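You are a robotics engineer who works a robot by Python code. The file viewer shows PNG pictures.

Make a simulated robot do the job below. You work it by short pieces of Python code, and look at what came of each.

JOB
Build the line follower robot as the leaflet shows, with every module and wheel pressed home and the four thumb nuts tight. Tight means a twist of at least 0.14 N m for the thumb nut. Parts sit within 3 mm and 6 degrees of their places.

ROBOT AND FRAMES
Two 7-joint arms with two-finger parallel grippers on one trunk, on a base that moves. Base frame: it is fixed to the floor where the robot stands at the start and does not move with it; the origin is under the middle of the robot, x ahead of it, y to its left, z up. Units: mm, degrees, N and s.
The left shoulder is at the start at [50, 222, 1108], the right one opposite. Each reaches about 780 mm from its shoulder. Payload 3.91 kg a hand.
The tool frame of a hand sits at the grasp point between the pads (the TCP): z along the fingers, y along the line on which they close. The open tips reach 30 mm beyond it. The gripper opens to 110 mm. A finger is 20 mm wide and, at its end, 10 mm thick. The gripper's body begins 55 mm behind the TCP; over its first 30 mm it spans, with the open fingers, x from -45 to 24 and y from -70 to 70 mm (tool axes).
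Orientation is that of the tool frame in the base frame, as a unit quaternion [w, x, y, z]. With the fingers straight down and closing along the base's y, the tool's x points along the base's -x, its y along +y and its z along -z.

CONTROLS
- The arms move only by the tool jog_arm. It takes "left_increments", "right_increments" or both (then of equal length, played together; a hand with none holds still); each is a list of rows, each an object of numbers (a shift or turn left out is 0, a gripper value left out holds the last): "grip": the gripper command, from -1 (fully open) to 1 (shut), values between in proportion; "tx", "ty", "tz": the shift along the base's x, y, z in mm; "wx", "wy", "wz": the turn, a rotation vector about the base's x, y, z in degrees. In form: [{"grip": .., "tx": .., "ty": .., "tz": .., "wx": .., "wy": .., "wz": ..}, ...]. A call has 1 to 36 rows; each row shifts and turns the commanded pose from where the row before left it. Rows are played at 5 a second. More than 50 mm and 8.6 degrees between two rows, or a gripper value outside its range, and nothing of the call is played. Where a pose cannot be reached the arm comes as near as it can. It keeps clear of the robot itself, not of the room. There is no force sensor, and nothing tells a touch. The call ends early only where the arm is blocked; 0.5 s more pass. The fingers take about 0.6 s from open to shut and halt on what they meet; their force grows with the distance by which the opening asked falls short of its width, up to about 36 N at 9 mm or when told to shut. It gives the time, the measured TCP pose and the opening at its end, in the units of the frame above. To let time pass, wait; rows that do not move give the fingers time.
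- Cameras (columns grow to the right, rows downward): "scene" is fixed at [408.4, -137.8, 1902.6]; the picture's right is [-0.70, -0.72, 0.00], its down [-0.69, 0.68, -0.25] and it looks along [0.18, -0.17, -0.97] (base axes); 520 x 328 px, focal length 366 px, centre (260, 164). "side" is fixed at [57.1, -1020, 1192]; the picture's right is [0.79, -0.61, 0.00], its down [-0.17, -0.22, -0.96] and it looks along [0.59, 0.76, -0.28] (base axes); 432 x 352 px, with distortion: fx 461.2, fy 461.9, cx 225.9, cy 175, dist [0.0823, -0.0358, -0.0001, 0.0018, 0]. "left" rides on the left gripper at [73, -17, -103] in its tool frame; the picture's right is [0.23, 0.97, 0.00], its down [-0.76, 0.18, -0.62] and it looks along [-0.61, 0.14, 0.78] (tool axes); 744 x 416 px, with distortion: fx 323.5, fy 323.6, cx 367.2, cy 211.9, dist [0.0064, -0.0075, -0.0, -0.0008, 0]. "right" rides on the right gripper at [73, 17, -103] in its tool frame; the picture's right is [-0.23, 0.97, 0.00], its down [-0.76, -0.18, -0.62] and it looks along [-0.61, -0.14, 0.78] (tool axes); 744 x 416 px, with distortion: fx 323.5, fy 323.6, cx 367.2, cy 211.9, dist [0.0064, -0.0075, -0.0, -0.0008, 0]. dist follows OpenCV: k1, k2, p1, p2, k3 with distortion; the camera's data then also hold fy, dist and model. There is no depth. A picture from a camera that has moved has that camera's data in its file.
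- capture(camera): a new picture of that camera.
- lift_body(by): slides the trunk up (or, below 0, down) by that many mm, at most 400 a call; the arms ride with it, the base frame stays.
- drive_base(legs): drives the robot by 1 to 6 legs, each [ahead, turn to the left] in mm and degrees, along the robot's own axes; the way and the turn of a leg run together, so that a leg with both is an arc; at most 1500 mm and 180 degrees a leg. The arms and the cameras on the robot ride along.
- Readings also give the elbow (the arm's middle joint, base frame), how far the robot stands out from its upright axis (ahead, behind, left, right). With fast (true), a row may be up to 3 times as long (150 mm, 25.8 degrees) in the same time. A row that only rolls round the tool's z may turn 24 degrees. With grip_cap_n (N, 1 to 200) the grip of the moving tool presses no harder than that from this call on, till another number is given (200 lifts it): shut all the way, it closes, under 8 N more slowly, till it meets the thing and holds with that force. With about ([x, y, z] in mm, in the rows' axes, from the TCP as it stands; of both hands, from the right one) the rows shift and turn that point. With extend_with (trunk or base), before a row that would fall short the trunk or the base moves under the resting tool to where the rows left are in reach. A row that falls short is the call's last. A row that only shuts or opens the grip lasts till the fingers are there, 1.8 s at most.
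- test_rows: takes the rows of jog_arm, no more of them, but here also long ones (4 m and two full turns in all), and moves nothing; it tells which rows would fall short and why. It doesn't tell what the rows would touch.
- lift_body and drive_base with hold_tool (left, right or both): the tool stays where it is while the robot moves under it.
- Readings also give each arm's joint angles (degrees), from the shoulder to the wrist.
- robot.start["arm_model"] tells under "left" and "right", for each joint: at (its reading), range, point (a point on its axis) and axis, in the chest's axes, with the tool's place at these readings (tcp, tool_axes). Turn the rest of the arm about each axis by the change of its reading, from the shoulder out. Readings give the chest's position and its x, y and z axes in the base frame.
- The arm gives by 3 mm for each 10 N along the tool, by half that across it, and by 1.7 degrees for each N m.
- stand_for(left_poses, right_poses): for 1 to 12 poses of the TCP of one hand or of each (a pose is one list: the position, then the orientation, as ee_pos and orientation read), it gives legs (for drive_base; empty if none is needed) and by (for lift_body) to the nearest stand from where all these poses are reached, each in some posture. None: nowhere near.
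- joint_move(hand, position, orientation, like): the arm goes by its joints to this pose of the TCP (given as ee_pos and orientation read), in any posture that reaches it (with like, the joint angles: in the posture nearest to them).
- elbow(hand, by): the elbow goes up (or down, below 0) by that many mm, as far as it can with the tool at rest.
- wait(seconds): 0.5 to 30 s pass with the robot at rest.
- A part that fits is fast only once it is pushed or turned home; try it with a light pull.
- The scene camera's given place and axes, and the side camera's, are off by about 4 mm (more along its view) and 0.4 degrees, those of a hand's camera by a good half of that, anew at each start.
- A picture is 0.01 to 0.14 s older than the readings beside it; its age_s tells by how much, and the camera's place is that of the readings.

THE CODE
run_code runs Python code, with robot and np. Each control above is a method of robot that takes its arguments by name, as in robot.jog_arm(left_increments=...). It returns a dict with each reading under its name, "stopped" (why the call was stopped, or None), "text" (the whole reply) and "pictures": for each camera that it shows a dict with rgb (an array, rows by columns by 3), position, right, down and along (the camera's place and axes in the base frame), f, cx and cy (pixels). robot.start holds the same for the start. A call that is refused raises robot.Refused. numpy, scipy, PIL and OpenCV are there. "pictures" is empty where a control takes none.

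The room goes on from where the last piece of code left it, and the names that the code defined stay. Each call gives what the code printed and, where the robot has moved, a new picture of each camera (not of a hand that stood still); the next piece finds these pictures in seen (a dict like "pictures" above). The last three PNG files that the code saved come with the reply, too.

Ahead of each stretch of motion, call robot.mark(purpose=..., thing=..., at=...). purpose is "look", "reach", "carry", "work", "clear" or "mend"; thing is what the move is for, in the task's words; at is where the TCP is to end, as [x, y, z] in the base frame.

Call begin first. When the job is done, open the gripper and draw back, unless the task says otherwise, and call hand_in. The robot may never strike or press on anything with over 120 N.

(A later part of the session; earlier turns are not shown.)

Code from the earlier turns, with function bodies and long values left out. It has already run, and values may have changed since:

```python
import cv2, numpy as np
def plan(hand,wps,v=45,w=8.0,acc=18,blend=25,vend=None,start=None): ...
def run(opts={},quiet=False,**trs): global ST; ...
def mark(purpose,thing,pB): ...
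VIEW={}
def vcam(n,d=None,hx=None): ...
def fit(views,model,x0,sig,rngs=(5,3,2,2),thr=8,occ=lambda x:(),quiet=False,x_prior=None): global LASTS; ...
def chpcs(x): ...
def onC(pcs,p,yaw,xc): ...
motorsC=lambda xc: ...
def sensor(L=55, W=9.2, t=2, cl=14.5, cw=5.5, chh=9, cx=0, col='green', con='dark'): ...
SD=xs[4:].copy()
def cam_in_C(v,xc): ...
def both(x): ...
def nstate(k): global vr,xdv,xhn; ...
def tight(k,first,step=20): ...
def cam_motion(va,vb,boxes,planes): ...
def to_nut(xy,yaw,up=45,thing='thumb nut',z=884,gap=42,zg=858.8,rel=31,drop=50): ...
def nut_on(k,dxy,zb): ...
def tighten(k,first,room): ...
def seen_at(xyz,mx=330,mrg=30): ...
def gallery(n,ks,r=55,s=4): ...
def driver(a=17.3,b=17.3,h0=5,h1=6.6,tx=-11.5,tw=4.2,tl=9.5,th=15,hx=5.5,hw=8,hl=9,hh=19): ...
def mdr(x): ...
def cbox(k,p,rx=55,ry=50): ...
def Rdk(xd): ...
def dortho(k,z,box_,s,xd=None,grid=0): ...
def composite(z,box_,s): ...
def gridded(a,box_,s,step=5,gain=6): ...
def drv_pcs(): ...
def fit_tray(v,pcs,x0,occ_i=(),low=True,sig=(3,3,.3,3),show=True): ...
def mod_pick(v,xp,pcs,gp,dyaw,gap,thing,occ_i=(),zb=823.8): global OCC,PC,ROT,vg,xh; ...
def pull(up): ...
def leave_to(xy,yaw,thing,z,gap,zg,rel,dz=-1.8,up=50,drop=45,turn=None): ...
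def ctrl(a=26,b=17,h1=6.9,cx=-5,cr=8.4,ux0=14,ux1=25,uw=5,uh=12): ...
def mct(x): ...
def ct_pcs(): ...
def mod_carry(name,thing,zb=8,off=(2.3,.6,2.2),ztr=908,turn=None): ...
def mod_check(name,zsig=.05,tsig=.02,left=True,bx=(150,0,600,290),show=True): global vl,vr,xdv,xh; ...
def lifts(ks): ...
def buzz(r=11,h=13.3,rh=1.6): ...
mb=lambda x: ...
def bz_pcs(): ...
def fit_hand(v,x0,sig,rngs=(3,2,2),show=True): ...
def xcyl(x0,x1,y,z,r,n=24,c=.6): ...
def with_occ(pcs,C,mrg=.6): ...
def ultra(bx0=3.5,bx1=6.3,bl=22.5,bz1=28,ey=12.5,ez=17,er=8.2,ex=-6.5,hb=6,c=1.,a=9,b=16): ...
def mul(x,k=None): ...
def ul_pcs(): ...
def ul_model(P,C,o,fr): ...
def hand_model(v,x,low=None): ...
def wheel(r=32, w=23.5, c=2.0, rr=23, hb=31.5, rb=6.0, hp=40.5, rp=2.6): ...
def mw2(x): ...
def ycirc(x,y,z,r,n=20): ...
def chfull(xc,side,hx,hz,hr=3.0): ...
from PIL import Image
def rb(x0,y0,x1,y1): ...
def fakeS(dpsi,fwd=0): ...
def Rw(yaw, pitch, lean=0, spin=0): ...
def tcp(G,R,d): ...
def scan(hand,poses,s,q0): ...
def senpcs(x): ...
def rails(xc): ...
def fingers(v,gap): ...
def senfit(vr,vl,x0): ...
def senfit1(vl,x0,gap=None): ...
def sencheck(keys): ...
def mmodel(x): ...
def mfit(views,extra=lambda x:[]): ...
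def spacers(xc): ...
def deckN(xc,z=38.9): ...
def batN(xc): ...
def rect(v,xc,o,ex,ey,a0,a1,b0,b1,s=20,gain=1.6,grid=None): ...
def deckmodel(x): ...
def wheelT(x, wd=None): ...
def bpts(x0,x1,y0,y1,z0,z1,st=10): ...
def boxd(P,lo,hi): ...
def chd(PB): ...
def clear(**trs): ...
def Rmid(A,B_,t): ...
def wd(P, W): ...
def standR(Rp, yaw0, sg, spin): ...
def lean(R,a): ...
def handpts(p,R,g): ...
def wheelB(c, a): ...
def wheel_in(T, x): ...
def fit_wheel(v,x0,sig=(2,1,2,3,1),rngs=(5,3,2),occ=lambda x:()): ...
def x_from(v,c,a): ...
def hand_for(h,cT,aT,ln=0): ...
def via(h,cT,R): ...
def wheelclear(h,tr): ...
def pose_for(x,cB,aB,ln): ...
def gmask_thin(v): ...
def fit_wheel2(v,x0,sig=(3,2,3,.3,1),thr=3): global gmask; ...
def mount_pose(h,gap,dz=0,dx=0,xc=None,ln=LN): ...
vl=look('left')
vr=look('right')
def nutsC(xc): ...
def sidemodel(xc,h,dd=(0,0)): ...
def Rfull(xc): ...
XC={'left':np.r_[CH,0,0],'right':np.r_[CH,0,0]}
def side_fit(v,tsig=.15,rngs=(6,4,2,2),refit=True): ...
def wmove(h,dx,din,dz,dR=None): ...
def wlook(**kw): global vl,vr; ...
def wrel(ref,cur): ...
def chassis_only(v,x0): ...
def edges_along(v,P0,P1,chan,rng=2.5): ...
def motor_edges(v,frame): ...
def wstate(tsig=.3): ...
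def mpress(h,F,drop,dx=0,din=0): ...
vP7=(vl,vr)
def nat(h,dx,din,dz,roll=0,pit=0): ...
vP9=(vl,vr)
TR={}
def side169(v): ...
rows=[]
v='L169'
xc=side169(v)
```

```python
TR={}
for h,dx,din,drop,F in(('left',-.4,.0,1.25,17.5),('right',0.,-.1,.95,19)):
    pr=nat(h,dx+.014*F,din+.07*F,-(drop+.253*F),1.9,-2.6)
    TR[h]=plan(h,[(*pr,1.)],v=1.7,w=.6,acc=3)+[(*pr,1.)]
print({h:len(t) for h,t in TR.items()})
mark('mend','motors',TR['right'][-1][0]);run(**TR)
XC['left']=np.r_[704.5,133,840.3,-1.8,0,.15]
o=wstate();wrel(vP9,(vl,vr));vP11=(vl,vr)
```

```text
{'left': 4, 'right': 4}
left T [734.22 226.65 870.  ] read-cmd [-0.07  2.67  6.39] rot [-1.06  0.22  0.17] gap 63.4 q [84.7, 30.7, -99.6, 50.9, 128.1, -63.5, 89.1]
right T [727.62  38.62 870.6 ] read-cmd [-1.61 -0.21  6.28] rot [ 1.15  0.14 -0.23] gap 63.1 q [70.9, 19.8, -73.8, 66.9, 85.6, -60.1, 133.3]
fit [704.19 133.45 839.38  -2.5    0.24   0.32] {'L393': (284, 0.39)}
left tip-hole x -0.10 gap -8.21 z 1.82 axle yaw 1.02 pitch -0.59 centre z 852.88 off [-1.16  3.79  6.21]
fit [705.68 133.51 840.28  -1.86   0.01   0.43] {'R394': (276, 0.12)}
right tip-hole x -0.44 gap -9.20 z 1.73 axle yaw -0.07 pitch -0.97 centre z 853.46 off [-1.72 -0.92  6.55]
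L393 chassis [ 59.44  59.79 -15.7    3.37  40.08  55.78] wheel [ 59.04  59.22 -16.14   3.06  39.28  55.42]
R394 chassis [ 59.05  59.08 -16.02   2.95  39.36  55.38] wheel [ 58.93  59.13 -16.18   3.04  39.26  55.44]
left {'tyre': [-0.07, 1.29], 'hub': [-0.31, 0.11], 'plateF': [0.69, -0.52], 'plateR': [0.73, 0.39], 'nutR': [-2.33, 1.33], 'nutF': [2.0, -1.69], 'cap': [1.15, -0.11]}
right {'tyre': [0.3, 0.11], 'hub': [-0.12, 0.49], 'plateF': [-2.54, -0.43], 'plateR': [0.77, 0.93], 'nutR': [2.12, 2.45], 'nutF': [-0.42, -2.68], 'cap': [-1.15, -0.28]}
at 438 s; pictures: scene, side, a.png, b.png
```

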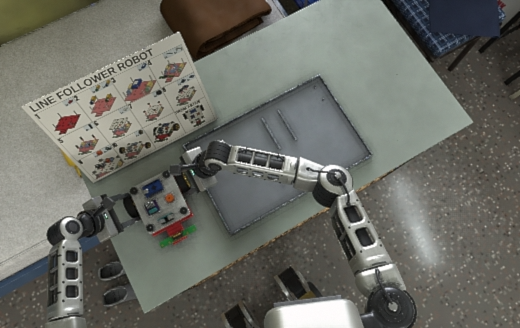

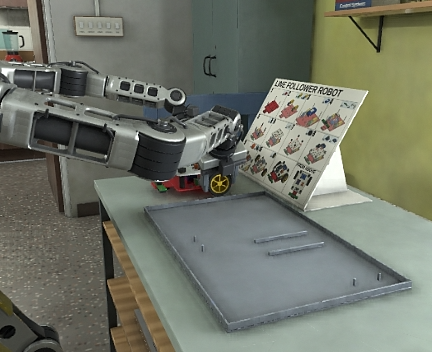

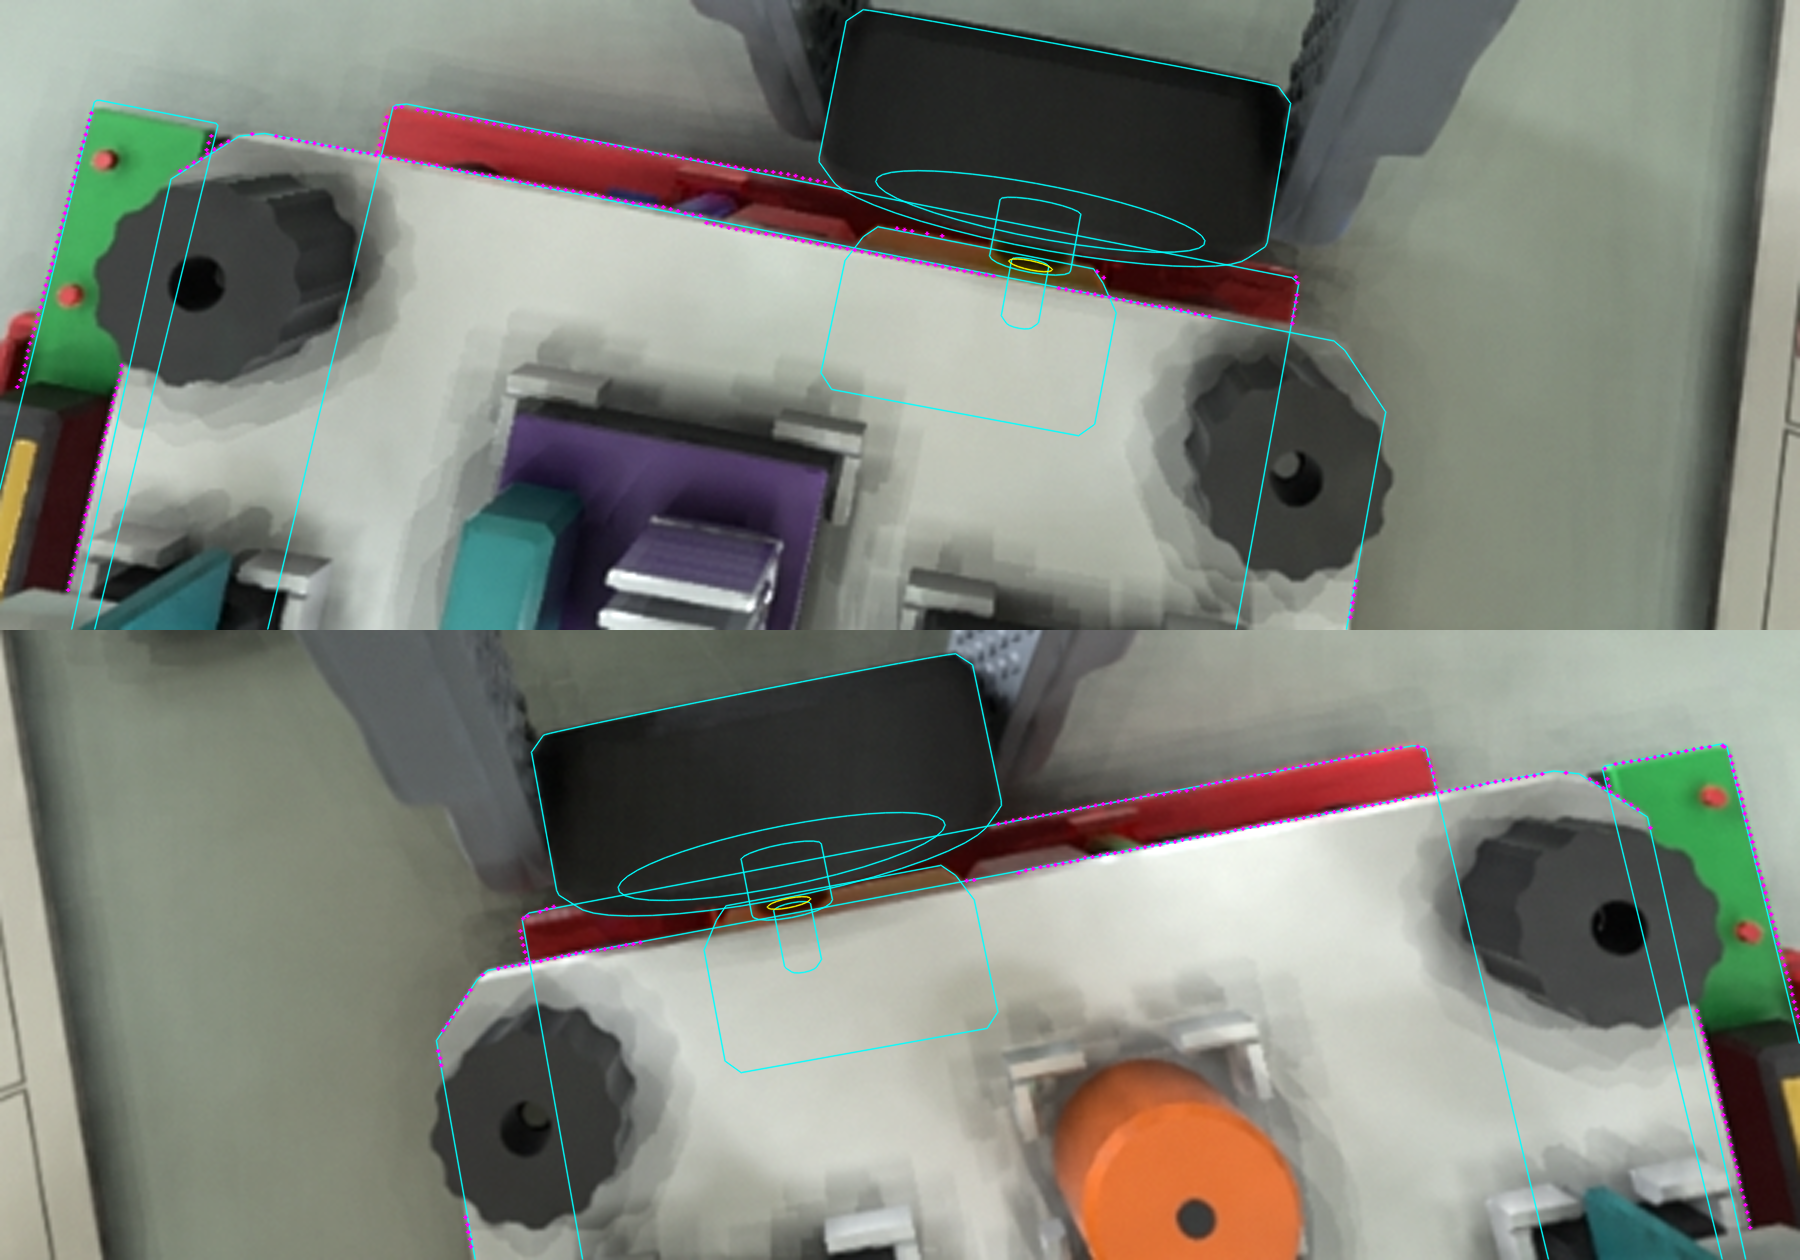

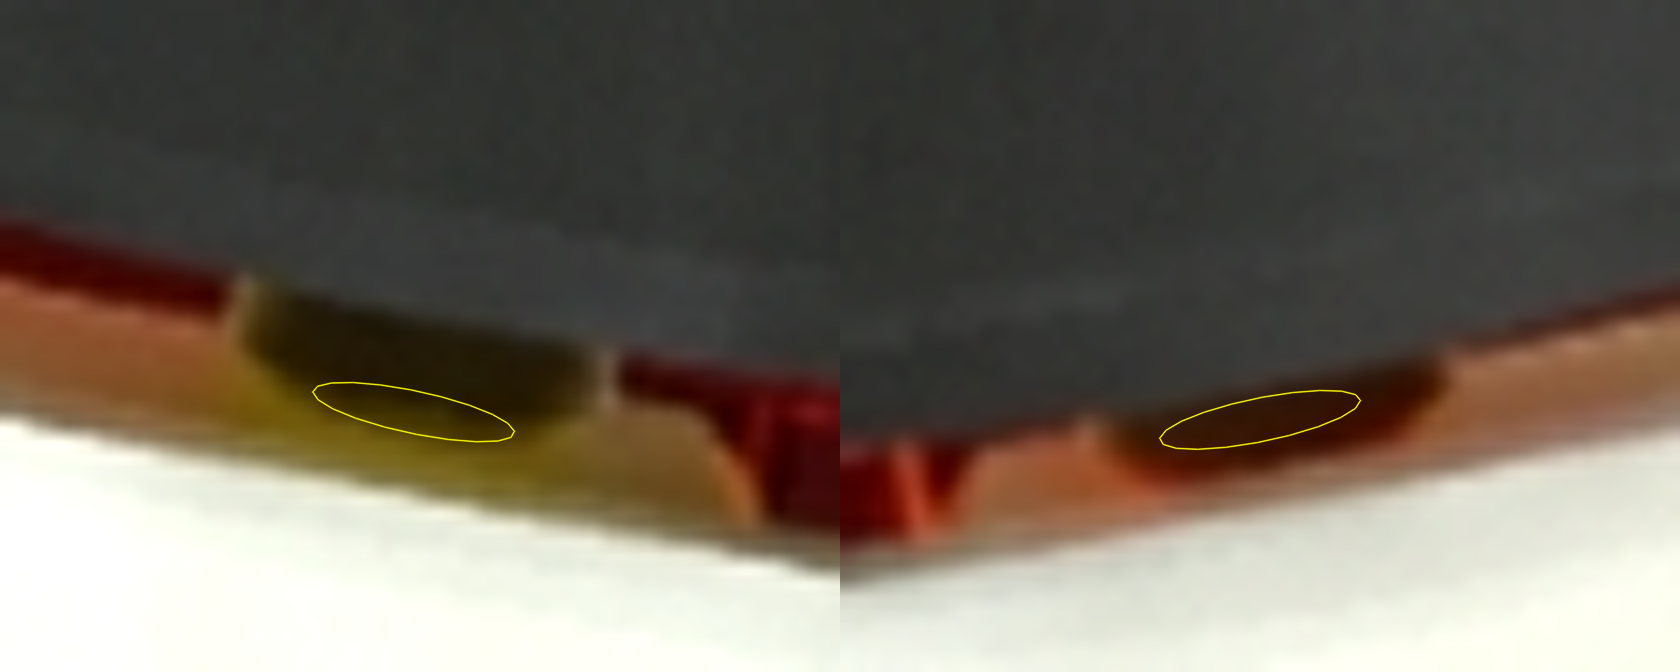

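View /workdir/runs/start0

```text
715M	/workdir/runs/start0
1.7M	/workdir/runs/start0/a.png
380K	/workdir/runs/start0/b.png
1.3M	/workdir/runs/start0/c.png
4.0K	/workdir/runs/start0/now.json
391M	/workdir/runs/start0/pics
4.0K	/workdir/runs/start0/pics/000_left.json
392K	/workdir/runs/start0/pics/000_left.png
4.0K	/workdir/runs/start0/pics/000_right.json
380K	/workdir/runs/start0/pics/000_right.png
4.0K	/workdir/runs/start0/pics/000_scene.json
264K	/workdir/runs/start0/pics/000_scene.png
4.0K	/workdir/runs/start0/pics/000_side.json
232K	/workdir/runs/start0/pics/000_side.png
4.0K	/workdir/runs/start0/pics/001_left.json
392K	/workdir/runs/start0/pics/001_left.png
4.0K	/workdir/runs/start0/pics/001_right.json
376K	/workdir/runs/start0/pics/001_right.png
4.0K	/workdir/runs/start0/pics/001_scene.json
264K	/workdir/runs/start0/pics/001_scene.png
4.0K	/workdir/runs/start0/pics/001_side.json
232K	/workdir/runs/start0/pics/001_side.png
4.0K	/workdir/runs/start0/pics/006_left.json
396K	/workdir/runs/start0/pics/006_left.png
4.0K	/workdir/runs/start0/pics/006_right.json
372K	/workdir/runs/start0/pics/006_right.png
4.0K	/workdir/runs/start0/pics/006_scene.json
264K	/workdir/runs/start0/pics/006_scene.png
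4.0K	/workdir/runs/start0/pics/006_side.json
232K	/workdir/runs/start0/pics/006_side.png
4.0K	/workdir/runs/start0/pics/022_left.json
396K	/workdir/runs/start0/pics/022_left.png
4.0K	/workdir/runs/start0/pics/022_right.json
380K	/workdir/runs/start0/pics/022_right.png
4.0K	/workdir/runs/start0/pics/022_scene.json
264K	/workdir/runs/start0/pics/022_scene.png
4.0K	/workdir/runs/start0/pics/022_side.json
232K	/workdir/runs/start0/pics/022_side.png
4.0K	/workdir/runs/start0/pics/024_left.json
412K	/workdir/runs/start0/pics/024_left.png
4.0K	/workdir/runs/start0/pics/024_right.json
388K	/workdir/runs/start0/pics/024_right.png
4.0K	/workdir/runs/start0/pics/024_scene.json
268K	/workdir/runs/start0/pics/024_scene.png
4.0K	/workdir/runs/start0/pics/024_side.json
236K	/workdir/runs/start0/pics/024_side.png
4.0K	/workdir/runs/start0/pics/026_left.json
408K	/workdir/runs/start0/pics/026_left.png
4.0K	/workdir/runs/start0/pics/026_right.json
388K	/workdir/runs/start0/pics/026_right.png
4.0K	/workdir/runs/start0/pics/026_scene.json
268K	/workdir/runs/start0/pics/026_scene.png
4.0K	/workdir/runs/start0/pics/026_side.json
236K	/workdir/runs/start0/pics/026_side.png
4.0K	/workdir/runs/start0/pics/030_left.json
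408K	/workdir/runs/start0/pics/030_left.png
4.0K	/workdir/runs/start0/pics/030_right.json
388K	/workdir/runs/start0/pics/030_right.png
4.0K	/workdir/runs/start0/pics/030_scene.json
264K	/workdir/runs/start0/pics/030_scene.png
4.0K	/workdir/runs/start0/pics/030_side.json
236K	/workdir/runs/start0/pics/030_side.png
4.0K	/workdir/runs/start0/pics/033_left.json
412K	/workdir/runs/start0/pics/033_left.png
4.0K	/workdir/runs/start0/pics/033_right.json
404K	/workdir/runs/start0/pics/033_right.png
4.0K	/workdir/runs/start0/pics/033_scene.json
264K	/workdir/runs/start0/pics/033_scene.png
4.0K	/workdir/runs/start0/pics/033_side.json
232K	/workdir/runs/start0/pics/033_side.png
4.0K	/workdir/runs/start0/pics/035_left.json
408K	/workdir/runs/start0/pics/035_left.png
4.0K	/workdir/runs/start0/pics/035_right.json
404K	/workdir/runs/start0/pics/035_right.png
4.0K	/workdir/runs/start0/pics/035_scene.json
264K	/workdir/runs/start0/pics/035_scene.png
4.0K	/workdir/runs/start0/pics/035_side.json
232K	/workdir/runs/start0/pics/035_side.png
4.0K	/workdir/runs/start0/pics/039_left.json
384K	/workdir/runs/start0/pics/039_left.png
4.0K	/workdir/runs/start0/pics/039_right.json
368K	/workdir/runs/start0/pics/039_right.png
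4.0K	/workdir/runs/start0/pics/039_scene.json
268K	/workdir/runs/start0/pics/039_scene.png
4.0K	/workdir/runs/start0/pics/039_side.json
232K	/workdir/runs/start0/pics/039_side.png
4.0K	/workdir/runs/start0/pics/040_right.json
372K	/workdir/runs/start0/pics/040_right.png
4.0K	/workdir/runs/start0/pics/041_right.json
372K	/workdir/runs/start0/pics/041_right.png
4.0K	/workdir/runs/start0/pics/042_right.json
372K	/workdir/runs/start0/pics/042_right.png
4.0K	/workdir/runs/start0/pics/043_right.json
372K	/workdir/runs/start0/pics/043_right.png
4.0K	/workdir/runs/start0/pics/044_right.json
372K	/workdir/runs/start0/pics/044_right.png
4.0K	/workdir/runs/start0/pics/045_right.json
368K	/workdir/runs/start0/pics/045_right.png
4.0K	/workdir/runs/start0/pics/046_right.json
372K	/workdir/runs/start0/pics/046_right.png
4.0K	/workdir/runs/start0/pics/047_right.json
364K	/workdir/runs/start0/pics/047_right.png
4.0K	/workdir/runs/start0/pics/048_left.json
376K	/workdir/runs/start0/pics/048_left.png
4.0K	/workdir/runs/start0/pics/049_left.json
380K	/workdir/runs/start0/pics/049_left.png
4.0K	/workdir/runs/start0/pics/050_left.json
388K	/workdir/runs/start0/pics/050_left.png
4.0K	/workdir/runs/start0/pics/051_left.json
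384K	/workdir/runs/start0/pics/051_left.png
4.0K	/workdir/runs/start0/pics/054_right.json
348K	/workdir/runs/start0/pics/054_right.png
4.0K	/workdir/runs/start0/pics/055_right.json
356K	/workdir/runs/start0/pics/055_right.png
4.0K	/workdir/runs/start0/pics/056_left.json
384K	/workdir/runs/start0/pics/056_left.png
4.0K	/workdir/runs/start0/pics/056_right.json
360K	/workdir/runs/start0/pics/056_right.png
4.0K	/workdir/runs/start0/pics/056_scene.json
264K	/workdir/runs/start0/pics/056_scene.png
4.0K	/workdir/runs/start0/pics/056_side.json
232K	/workdir/runs/start0/pics/056_side.png
4.0K	/workdir/runs/start0/pics/057_right.json
352K	/workdir/runs/start0/pics/057_right.png
4.0K	/workdir/runs/start0/pics/058_right.json
364K	/workdir/runs/start0/pics/058_right.png
4.0K	/workdir/runs/start0/pics/059_right.json
352K	/workdir/runs/start0/pics/059_right.png
4.0K	/workdir/runs/start0/pics/061_left.json
384K	/workdir/runs/start0/pics/061_left.png
4.0K	/workdir/runs/start0/pics/061_right.json
360K	/workdir/runs/start0/pics/061_right.png
4.0K	/workdir/runs/start0/pics/061_scene.json
264K	/workdir/runs/start0/pics/061_scene.png
4.0K	/workdir/runs/start0/pics/061_side.json
232K	/workdir/runs/start0/pics/061_side.png
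4.0K	/workdir/runs/start0/pics/063_right.json
344K	/workdir/runs/start0/pics/063_right.png
4.0K	/workdir/runs/start0/pics/064_right.json
352K	/workdir/runs/start0/pics/064_right.png
4.0K	/workdir/runs/start0/pics/065_left.json
384K	/workdir/runs/start0/pics/065_left.png
4.0K	/workdir/runs/start0/pics/065_right.json
344K	/workdir/runs/start0/pics/065_right.png
4.0K	/workdir/runs/start0/pics/065_scene.json
264K	/workdir/runs/start0/pics/065_scene.png
4.0K	/workdir/runs/start0/pics/065_side.json
232K	/workdir/runs/start0/pics/065_side.png
4.0K	/workdir/runs/start0/pics/068_right.json
352K	/workdir/runs/start0/pics/068_right.png
4.0K	/workdir/runs/start0/pics/069_right.json
360K	/workdir/runs/start0/pics/069_right.png
4.0K	/workdir/runs/start0/pics/070_left.json
376K	/workdir/runs/start0/pics/070_left.png
4.0K	/workdir/runs/start0/pics/071_left.json
380K	/workdir/runs/start0/pics/071_left.png
4.0K	/workdir/runs/start0/pics/072_left.json
376K	/workdir/runs/start0/pics/072_left.png
4.0K	/workdir/runs/start0/pics/072_right.json
368K	/workdir/runs/start0/pics/072_right.png
4.0K	/workdir/runs/start0/pics/072_scene.json
264K	/workdir/runs/start0/pics/072_scene.png
4.0K	/workdir/runs/start0/pics/072_side.json
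232K	/workdir/runs/start0/pics/072_side.png
4.0K	/workdir/runs/start0/pics/073_scene.json
264K	/workdir/runs/start0/pics/073_scene.png
4.0K	/workdir/runs/start0/pics/074_scene.json
264K	/workdir/runs/start0/pics/074_scene.png
4.0K	/workdir/runs/start0/pics/075_side.json
232K	/workdir/runs/start0/pics/075_side.png
4.0K	/workdir/runs/start0/pics/076_side.json
232K	/workdir/runs/start0/pics/076_side.png
4.0K	/workdir/runs/start0/pics/078_right.json
356K	/workdir/runs/start0/pics/078_right.png
4.0K	/workdir/runs/start0/pics/079_right.json
352K	/workdir/runs/start0/pics/079_right.png
4.0K	/workdir/runs/start0/pics/080_left.json
376K	/workdir/runs/start0/pics/080_left.png
4.0K	/workdir/runs/start0/pics/081_left.json
< truncated lines 180-2177 >
356K	/workdir/runs/start0/pics/933_left.png
4.0K	/workdir/runs/start0/pics/934_right.json
364K	/workdir/runs/start0/pics/934_right.png
4.0K	/workdir/runs/start0/pics/935_right.json
356K	/workdir/runs/start0/pics/935_right.png
4.0K	/workdir/runs/start0/pics/936_left.json
356K	/workdir/runs/start0/pics/936_left.png
4.0K	/workdir/runs/start0/pics/936_right.json
360K	/workdir/runs/start0/pics/936_right.png
4.0K	/workdir/runs/start0/pics/936_scene.json
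260K	/workdir/runs/start0/pics/936_scene.png
4.0K	/workdir/runs/start0/pics/936_side.json
228K	/workdir/runs/start0/pics/936_side.png
4.0K	/workdir/runs/start0/pics/938_left.json
352K	/workdir/runs/start0/pics/938_left.png
4.0K	/workdir/runs/start0/pics/939_left.json
356K	/workdir/runs/start0/pics/939_left.png
4.0K	/workdir/runs/start0/pics/940_right.json
352K	/workdir/runs/start0/pics/940_right.png
4.0K	/workdir/runs/start0/pics/941_right.json
360K	/workdir/runs/start0/pics/941_right.png
4.0K	/workdir/runs/start0/pics/942_left.json
356K	/workdir/runs/start0/pics/942_left.png
4.0K	/workdir/runs/start0/pics/942_right.json
356K	/workdir/runs/start0/pics/942_right.png
4.0K	/workdir/runs/start0/pics/942_scene.json
260K	/workdir/runs/start0/pics/942_scene.png
4.0K	/workdir/runs/start0/pics/942_side.json
228K	/workdir/runs/start0/pics/942_side.png
4.0K	/workdir/runs/start0/pics/944_left.json
356K	/workdir/runs/start0/pics/944_left.png
4.0K	/workdir/runs/start0/pics/945_left.json
360K	/workdir/runs/start0/pics/945_left.png
4.0K	/workdir/runs/start0/pics/946_right.json
368K	/workdir/runs/start0/pics/946_right.png
4.0K	/workdir/runs/start0/pics/947_right.json
356K	/workdir/runs/start0/pics/947_right.png
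4.0K	/workdir/runs/start0/pics/948_left.json
356K	/workdir/runs/start0/pics/948_left.png
4.0K	/workdir/runs/start0/pics/948_right.json
364K	/workdir/runs/start0/pics/948_right.png
4.0K	/workdir/runs/start0/pics/948_scene.json
260K	/workdir/runs/start0/pics/948_scene.png
4.0K	/workdir/runs/start0/pics/948_side.json
228K	/workdir/runs/start0/pics/948_side.png
4.0K	/workdir/runs/start0/pics/950_left.json
356K	/workdir/runs/start0/pics/950_left.png
4.0K	/workdir/runs/start0/pics/951_left.json
356K	/workdir/runs/start0/pics/951_left.png
4.0K	/workdir/runs/start0/pics/952_right.json
360K	/workdir/runs/start0/pics/952_right.png
4.0K	/workdir/runs/start0/pics/953_right.json
364K	/workdir/runs/start0/pics/953_right.png
4.0K	/workdir/runs/start0/pics/954_left.json
360K	/workdir/runs/start0/pics/954_left.png
4.0K	/workdir/runs/start0/pics/954_right.json
352K	/workdir/runs/start0/pics/954_right.png
4.0K	/workdir/runs/start0/pics/954_scene.json
260K	/workdir/runs/start0/pics/954_scene.png
4.0K	/workdir/runs/start0/pics/954_side.json
228K	/workdir/runs/start0/pics/954_side.png
4.0K	/workdir/runs/start0/pics/956_left.json
356K	/workdir/runs/start0/pics/956_left.png
4.0K	/workdir/runs/start0/pics/957_left.json
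352K	/workdir/runs/start0/pics/957_left.png
4.0K	/workdir/runs/start0/pics/958_right.json
352K	/workdir/runs/start0/pics/958_right.png
4.0K	/workdir/runs/start0/pics/959_right.json
352K	/workdir/runs/start0/pics/959_right.png
4.0K	/workdir/runs/start0/pics/960_left.json
356K	/workdir/runs/start0/pics/960_left.png
4.0K	/workdir/runs/start0/pics/960_right.json
360K	/workdir/runs/start0/pics/960_right.png
4.0K	/workdir/runs/start0/pics/960_scene.json
260K	/workdir/runs/start0/pics/960_scene.png
4.0K	/workdir/runs/start0/pics/960_side.json
228K	/workdir/runs/start0/pics/960_side.png
4.0K	/workdir/runs/start0/pics/962_left.json
360K	/workdir/runs/start0/pics/962_left.png
4.0K	/workdir/runs/start0/pics/963_left.json
356K	/workdir/runs/start0/pics/963_left.png
4.0K	/workdir/runs/start0/pics/964_right.json
352K	/workdir/runs/start0/pics/964_right.png
4.0K	/workdir/runs/start0/pics/965_right.json
356K	/workdir/runs/start0/pics/965_right.png
4.0K	/workdir/runs/start0/pics/966_left.json
356K	/workdir/runs/start0/pics/966_left.png
4.0K	/workdir/runs/start0/pics/966_right.json
364K	/workdir/runs/start0/pics/966_right.png
4.0K	/workdir/runs/start0/pics/966_scene.json
260K	/workdir/runs/start0/pics/966_scene.png
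4.0K	/workdir/runs/start0/pics/966_side.json
228K	/workdir/runs/start0/pics/966_side.png
4.0K	/workdir/runs/start0/pics/968_left.json
356K	/workdir/runs/start0/pics/968_left.png
4.0K	/workdir/runs/start0/pics/969_left.json
360K	/workdir/runs/start0/pics/969_left.png
4.0K	/workdir/runs/start0/pics/970_right.json
360K	/workdir/runs/start0/pics/970_right.png
4.0K	/workdir/runs/start0/pics/971_right.json
360K	/workdir/runs/start0/pics/971_right.png
4.0K	/workdir/runs/start0/pics/972_left.json
360K	/workdir/runs/start0/pics/972_left.png
4.0K	/workdir/runs/start0/pics/972_right.json
360K	/workdir/runs/start0/pics/972_right.png
4.0K	/workdir/runs/start0/pics/972_scene.json
260K	/workdir/runs/start0/pics/972_scene.png
4.0K	/workdir/runs/start0/pics/972_side.json
228K	/workdir/runs/start0/pics/972_side.png
4.0K	/workdir/runs/start0/pics/974_left.json
356K	/workdir/runs/start0/pics/974_left.png
4.0K	/workdir/runs/start0/pics/975_left.json
360K	/workdir/runs/start0/pics/975_left.png
4.0K	/workdir/runs/start0/pics/976_right.json
356K	/workdir/runs/start0/pics/976_right.png
4.0K	/workdir/runs/start0/pics/977_right.json
356K	/workdir/runs/start0/pics/977_right.png
4.0K	/workdir/runs/start0/pics/978_left.json
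356K	/workdir/runs/start0/pics/978_left.png
4.0K	/workdir/runs/start0/pics/978_right.json
372K	/workdir/runs/start0/pics/978_right.png
4.0K	/workdir/runs/start0/pics/978_scene.json
260K	/workdir/runs/start0/pics/978_scene.png
4.0K	/workdir/runs/start0/pics/978_side.json
228K	/workdir/runs/start0/pics/978_side.png
4.0K	/workdir/runs/start0/pics/980_left.json
352K	/workdir/runs/start0/pics/980_left.png
4.0K	/workdir/runs/start0/pics/981_left.json
360K	/workdir/runs/start0/pics/981_left.png
4.0K	/workdir/runs/start0/pics/982_right.json
352K	/workdir/runs/start0/pics/982_right.png
4.0K	/workdir/runs/start0/pics/983_right.json
356K	/workdir/runs/start0/pics/983_right.png
4.0K	/workdir/runs/start0/pics/984_left.json
356K	/workdir/runs/start0/pics/984_left.png
4.0K	/workdir/runs/start0/pics/984_right.json
360K	/workdir/runs/start0/pics/984_right.png
4.0K	/workdir/runs/start0/pics/984_scene.json
260K	/workdir/runs/start0/pics/984_scene.png
4.0K	/workdir/runs/start0/pics/984_side.json
228K	/workdir/runs/start0/pics/984_side.png
4.0K	/workdir/runs/start0/pics/986_left.json
356K	/workdir/runs/start0/pics/986_left.png
4.0K	/workdir/runs/start0/pics/987_left.json
360K	/workdir/runs/start0/pics/987_left.png
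4.0K	/workdir/runs/start0/pics/988_right.json
352K	/workdir/runs/start0/pics/988_right.png
4.0K	/workdir/runs/start0/pics/989_right.json
368K	/workdir/runs/start0/pics/989_right.png
4.0K	/workdir/runs/start0/pics/990_left.json
352K	/workdir/runs/start0/pics/990_left.png
4.0K	/workdir/runs/start0/pics/990_right.json
352K	/workdir/runs/start0/pics/990_right.png
4.0K	/workdir/runs/start0/pics/990_scene.json
260K	/workdir/runs/start0/pics/990_scene.png
4.0K	/workdir/runs/start0/pics/990_side.json
228K	/workdir/runs/start0/pics/990_side.png
4.0K	/workdir/runs/start0/pics/992_left.json
356K	/workdir/runs/start0/pics/992_left.png
4.0K	/workdir/runs/start0/pics/993_left.json
368K	/workdir/runs/start0/pics/993_left.png
4.0K	/workdir/runs/start0/pics/994_right.json
352K	/workdir/runs/start0/pics/994_right.png
4.0K	/workdir/runs/start0/pics/995_right.json
356K	/workdir/runs/start0/pics/995_right.png
4.0K	/workdir/runs/start0/pics/996_left.json
356K	/workdir/runs/start0/pics/996_left.png
4.0K	/workdir/runs/start0/pics/996_right.json
360K	/workdir/runs/start0/pics/996_right.png
4.0K	/workdir/runs/start0/pics/996_scene.json
260K	/workdir/runs/start0/pics/996_scene.png
4.0K	/workdir/runs/start0/pics/996_side.json
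228K	/workdir/runs/start0/pics/996_side.png
4.0K	/workdir/runs/start0/pics/998_left.json
360K	/workdir/runs/start0/pics/998_left.png
4.0K	/workdir/runs/start0/pics/999_left.json
356K	/workdir/runs/start0/pics/999_left.png
0	/workdir/runs/start0/printed.txt
```

```python
import inspect
from PIL import Image
ims=[]
for c in ['left','right']:
    r=robot.capture(camera=c); ims.append(r['pictures'][c]['rgb'])
a=np.vstack(ims); Image.fromarray(a).resize((a.shape[1]*2,a.shape[0]*2),Image.LANCZOS).save('a.png')
r=robot.capture(camera='side');s=r['pictures']['side']['rgb'];Image.fromarray(s).resize((s.shape[1]*3,s.shape[0]*3),Image.LANCZOS).save('b.png')
r=robot.capture(camera='scene');s=r['pictures']['scene']['rgb'];Image.fromarray(s).resize((s.shape[1]*3,s.shape[0]*3),Image.LANCZOS).save('c.png')
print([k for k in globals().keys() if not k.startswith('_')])
```

```text
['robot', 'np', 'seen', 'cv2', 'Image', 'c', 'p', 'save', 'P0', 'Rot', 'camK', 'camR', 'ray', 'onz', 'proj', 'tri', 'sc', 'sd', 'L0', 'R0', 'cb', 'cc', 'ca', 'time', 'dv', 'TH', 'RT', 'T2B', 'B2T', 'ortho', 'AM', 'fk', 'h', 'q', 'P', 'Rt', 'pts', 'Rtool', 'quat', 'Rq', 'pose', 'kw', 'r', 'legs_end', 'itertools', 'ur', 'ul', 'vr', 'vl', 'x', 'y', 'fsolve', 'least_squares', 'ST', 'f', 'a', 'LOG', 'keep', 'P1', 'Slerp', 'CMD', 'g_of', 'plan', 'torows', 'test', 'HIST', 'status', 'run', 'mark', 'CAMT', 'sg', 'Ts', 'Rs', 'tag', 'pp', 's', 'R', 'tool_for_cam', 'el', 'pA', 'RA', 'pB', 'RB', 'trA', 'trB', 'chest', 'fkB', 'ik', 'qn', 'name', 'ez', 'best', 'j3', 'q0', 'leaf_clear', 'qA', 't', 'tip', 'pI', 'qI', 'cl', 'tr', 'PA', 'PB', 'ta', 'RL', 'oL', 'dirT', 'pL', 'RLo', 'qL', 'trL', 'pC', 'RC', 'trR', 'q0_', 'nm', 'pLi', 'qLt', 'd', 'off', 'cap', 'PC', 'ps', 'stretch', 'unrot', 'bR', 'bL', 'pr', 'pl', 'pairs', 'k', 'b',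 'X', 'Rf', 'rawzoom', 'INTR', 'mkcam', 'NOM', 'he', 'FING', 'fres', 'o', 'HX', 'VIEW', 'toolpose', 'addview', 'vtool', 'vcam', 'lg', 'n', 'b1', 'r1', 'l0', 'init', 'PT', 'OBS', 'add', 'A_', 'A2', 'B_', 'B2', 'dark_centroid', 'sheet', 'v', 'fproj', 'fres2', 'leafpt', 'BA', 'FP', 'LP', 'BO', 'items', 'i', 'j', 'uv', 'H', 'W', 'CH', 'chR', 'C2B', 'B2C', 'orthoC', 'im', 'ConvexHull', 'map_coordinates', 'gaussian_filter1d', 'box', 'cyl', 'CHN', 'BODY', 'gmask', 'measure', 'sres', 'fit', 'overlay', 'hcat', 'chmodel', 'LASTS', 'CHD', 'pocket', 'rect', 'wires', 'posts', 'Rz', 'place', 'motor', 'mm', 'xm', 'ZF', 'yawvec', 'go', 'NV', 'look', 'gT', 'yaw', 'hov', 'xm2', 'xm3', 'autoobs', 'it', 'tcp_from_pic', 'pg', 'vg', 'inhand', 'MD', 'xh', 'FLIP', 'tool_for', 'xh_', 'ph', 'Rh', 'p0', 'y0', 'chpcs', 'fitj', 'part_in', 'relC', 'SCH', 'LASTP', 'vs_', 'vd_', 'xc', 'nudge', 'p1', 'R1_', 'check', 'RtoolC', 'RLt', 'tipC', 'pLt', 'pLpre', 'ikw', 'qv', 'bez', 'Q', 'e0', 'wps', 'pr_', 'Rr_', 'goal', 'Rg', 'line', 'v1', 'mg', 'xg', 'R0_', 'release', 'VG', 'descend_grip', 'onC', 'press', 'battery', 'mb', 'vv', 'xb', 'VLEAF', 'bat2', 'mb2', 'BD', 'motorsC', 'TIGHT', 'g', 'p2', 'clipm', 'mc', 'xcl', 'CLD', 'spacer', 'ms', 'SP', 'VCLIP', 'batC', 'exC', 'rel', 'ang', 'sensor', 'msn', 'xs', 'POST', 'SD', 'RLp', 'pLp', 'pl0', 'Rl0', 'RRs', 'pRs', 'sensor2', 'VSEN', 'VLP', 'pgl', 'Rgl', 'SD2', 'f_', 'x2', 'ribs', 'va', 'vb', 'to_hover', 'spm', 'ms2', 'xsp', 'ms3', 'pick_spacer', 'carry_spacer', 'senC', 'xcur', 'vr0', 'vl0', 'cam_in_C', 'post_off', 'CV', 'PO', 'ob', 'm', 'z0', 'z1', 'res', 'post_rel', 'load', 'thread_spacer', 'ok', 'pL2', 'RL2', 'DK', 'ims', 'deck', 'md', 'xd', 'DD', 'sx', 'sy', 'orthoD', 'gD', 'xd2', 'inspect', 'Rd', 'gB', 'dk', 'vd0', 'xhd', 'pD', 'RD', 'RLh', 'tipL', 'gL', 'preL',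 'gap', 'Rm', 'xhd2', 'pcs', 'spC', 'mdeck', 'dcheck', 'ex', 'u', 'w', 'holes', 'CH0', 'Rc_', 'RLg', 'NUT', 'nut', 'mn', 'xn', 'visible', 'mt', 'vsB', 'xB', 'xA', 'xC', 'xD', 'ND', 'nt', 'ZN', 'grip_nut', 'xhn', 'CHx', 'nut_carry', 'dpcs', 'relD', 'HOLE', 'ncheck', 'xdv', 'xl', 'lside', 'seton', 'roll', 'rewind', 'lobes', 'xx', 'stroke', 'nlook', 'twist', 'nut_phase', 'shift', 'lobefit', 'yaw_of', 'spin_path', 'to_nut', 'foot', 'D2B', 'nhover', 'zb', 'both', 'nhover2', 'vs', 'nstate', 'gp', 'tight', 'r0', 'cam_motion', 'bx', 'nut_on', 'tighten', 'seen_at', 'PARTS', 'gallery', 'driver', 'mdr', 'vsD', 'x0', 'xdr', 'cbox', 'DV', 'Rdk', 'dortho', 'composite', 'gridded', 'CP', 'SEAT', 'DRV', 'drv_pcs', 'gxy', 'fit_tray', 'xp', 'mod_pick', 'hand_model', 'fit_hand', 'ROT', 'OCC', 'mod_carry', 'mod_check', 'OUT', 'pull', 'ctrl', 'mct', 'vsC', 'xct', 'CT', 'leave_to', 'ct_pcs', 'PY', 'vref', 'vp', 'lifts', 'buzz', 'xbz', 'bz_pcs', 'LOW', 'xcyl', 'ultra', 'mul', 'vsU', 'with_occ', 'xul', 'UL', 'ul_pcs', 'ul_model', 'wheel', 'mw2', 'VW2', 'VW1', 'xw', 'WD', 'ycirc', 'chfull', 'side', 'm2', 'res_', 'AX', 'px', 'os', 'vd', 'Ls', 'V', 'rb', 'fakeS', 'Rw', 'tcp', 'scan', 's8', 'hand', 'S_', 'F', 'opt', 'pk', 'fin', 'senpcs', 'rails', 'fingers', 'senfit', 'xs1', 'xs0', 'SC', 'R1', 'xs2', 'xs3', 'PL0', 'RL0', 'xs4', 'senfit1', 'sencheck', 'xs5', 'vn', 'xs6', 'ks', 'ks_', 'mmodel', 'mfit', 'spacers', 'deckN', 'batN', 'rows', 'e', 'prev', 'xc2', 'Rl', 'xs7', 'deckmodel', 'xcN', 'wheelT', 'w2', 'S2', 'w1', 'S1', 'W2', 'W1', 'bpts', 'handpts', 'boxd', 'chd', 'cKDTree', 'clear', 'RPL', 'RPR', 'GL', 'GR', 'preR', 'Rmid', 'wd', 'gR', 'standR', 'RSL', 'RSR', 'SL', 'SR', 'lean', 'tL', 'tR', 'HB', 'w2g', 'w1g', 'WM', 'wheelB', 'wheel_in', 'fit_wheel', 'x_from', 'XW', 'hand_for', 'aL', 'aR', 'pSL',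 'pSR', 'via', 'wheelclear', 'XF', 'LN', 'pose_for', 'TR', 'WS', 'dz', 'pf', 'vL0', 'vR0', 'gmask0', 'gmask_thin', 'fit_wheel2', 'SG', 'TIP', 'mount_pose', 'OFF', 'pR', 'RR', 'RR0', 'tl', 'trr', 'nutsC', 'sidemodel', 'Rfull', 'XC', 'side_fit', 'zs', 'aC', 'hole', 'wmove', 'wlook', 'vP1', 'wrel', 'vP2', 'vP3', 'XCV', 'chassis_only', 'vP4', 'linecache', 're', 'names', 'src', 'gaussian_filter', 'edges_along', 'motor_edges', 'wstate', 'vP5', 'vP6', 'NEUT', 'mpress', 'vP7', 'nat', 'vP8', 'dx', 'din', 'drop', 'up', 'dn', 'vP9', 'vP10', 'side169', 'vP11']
at 438 s; pictures: a.png, b.png, c.png
```

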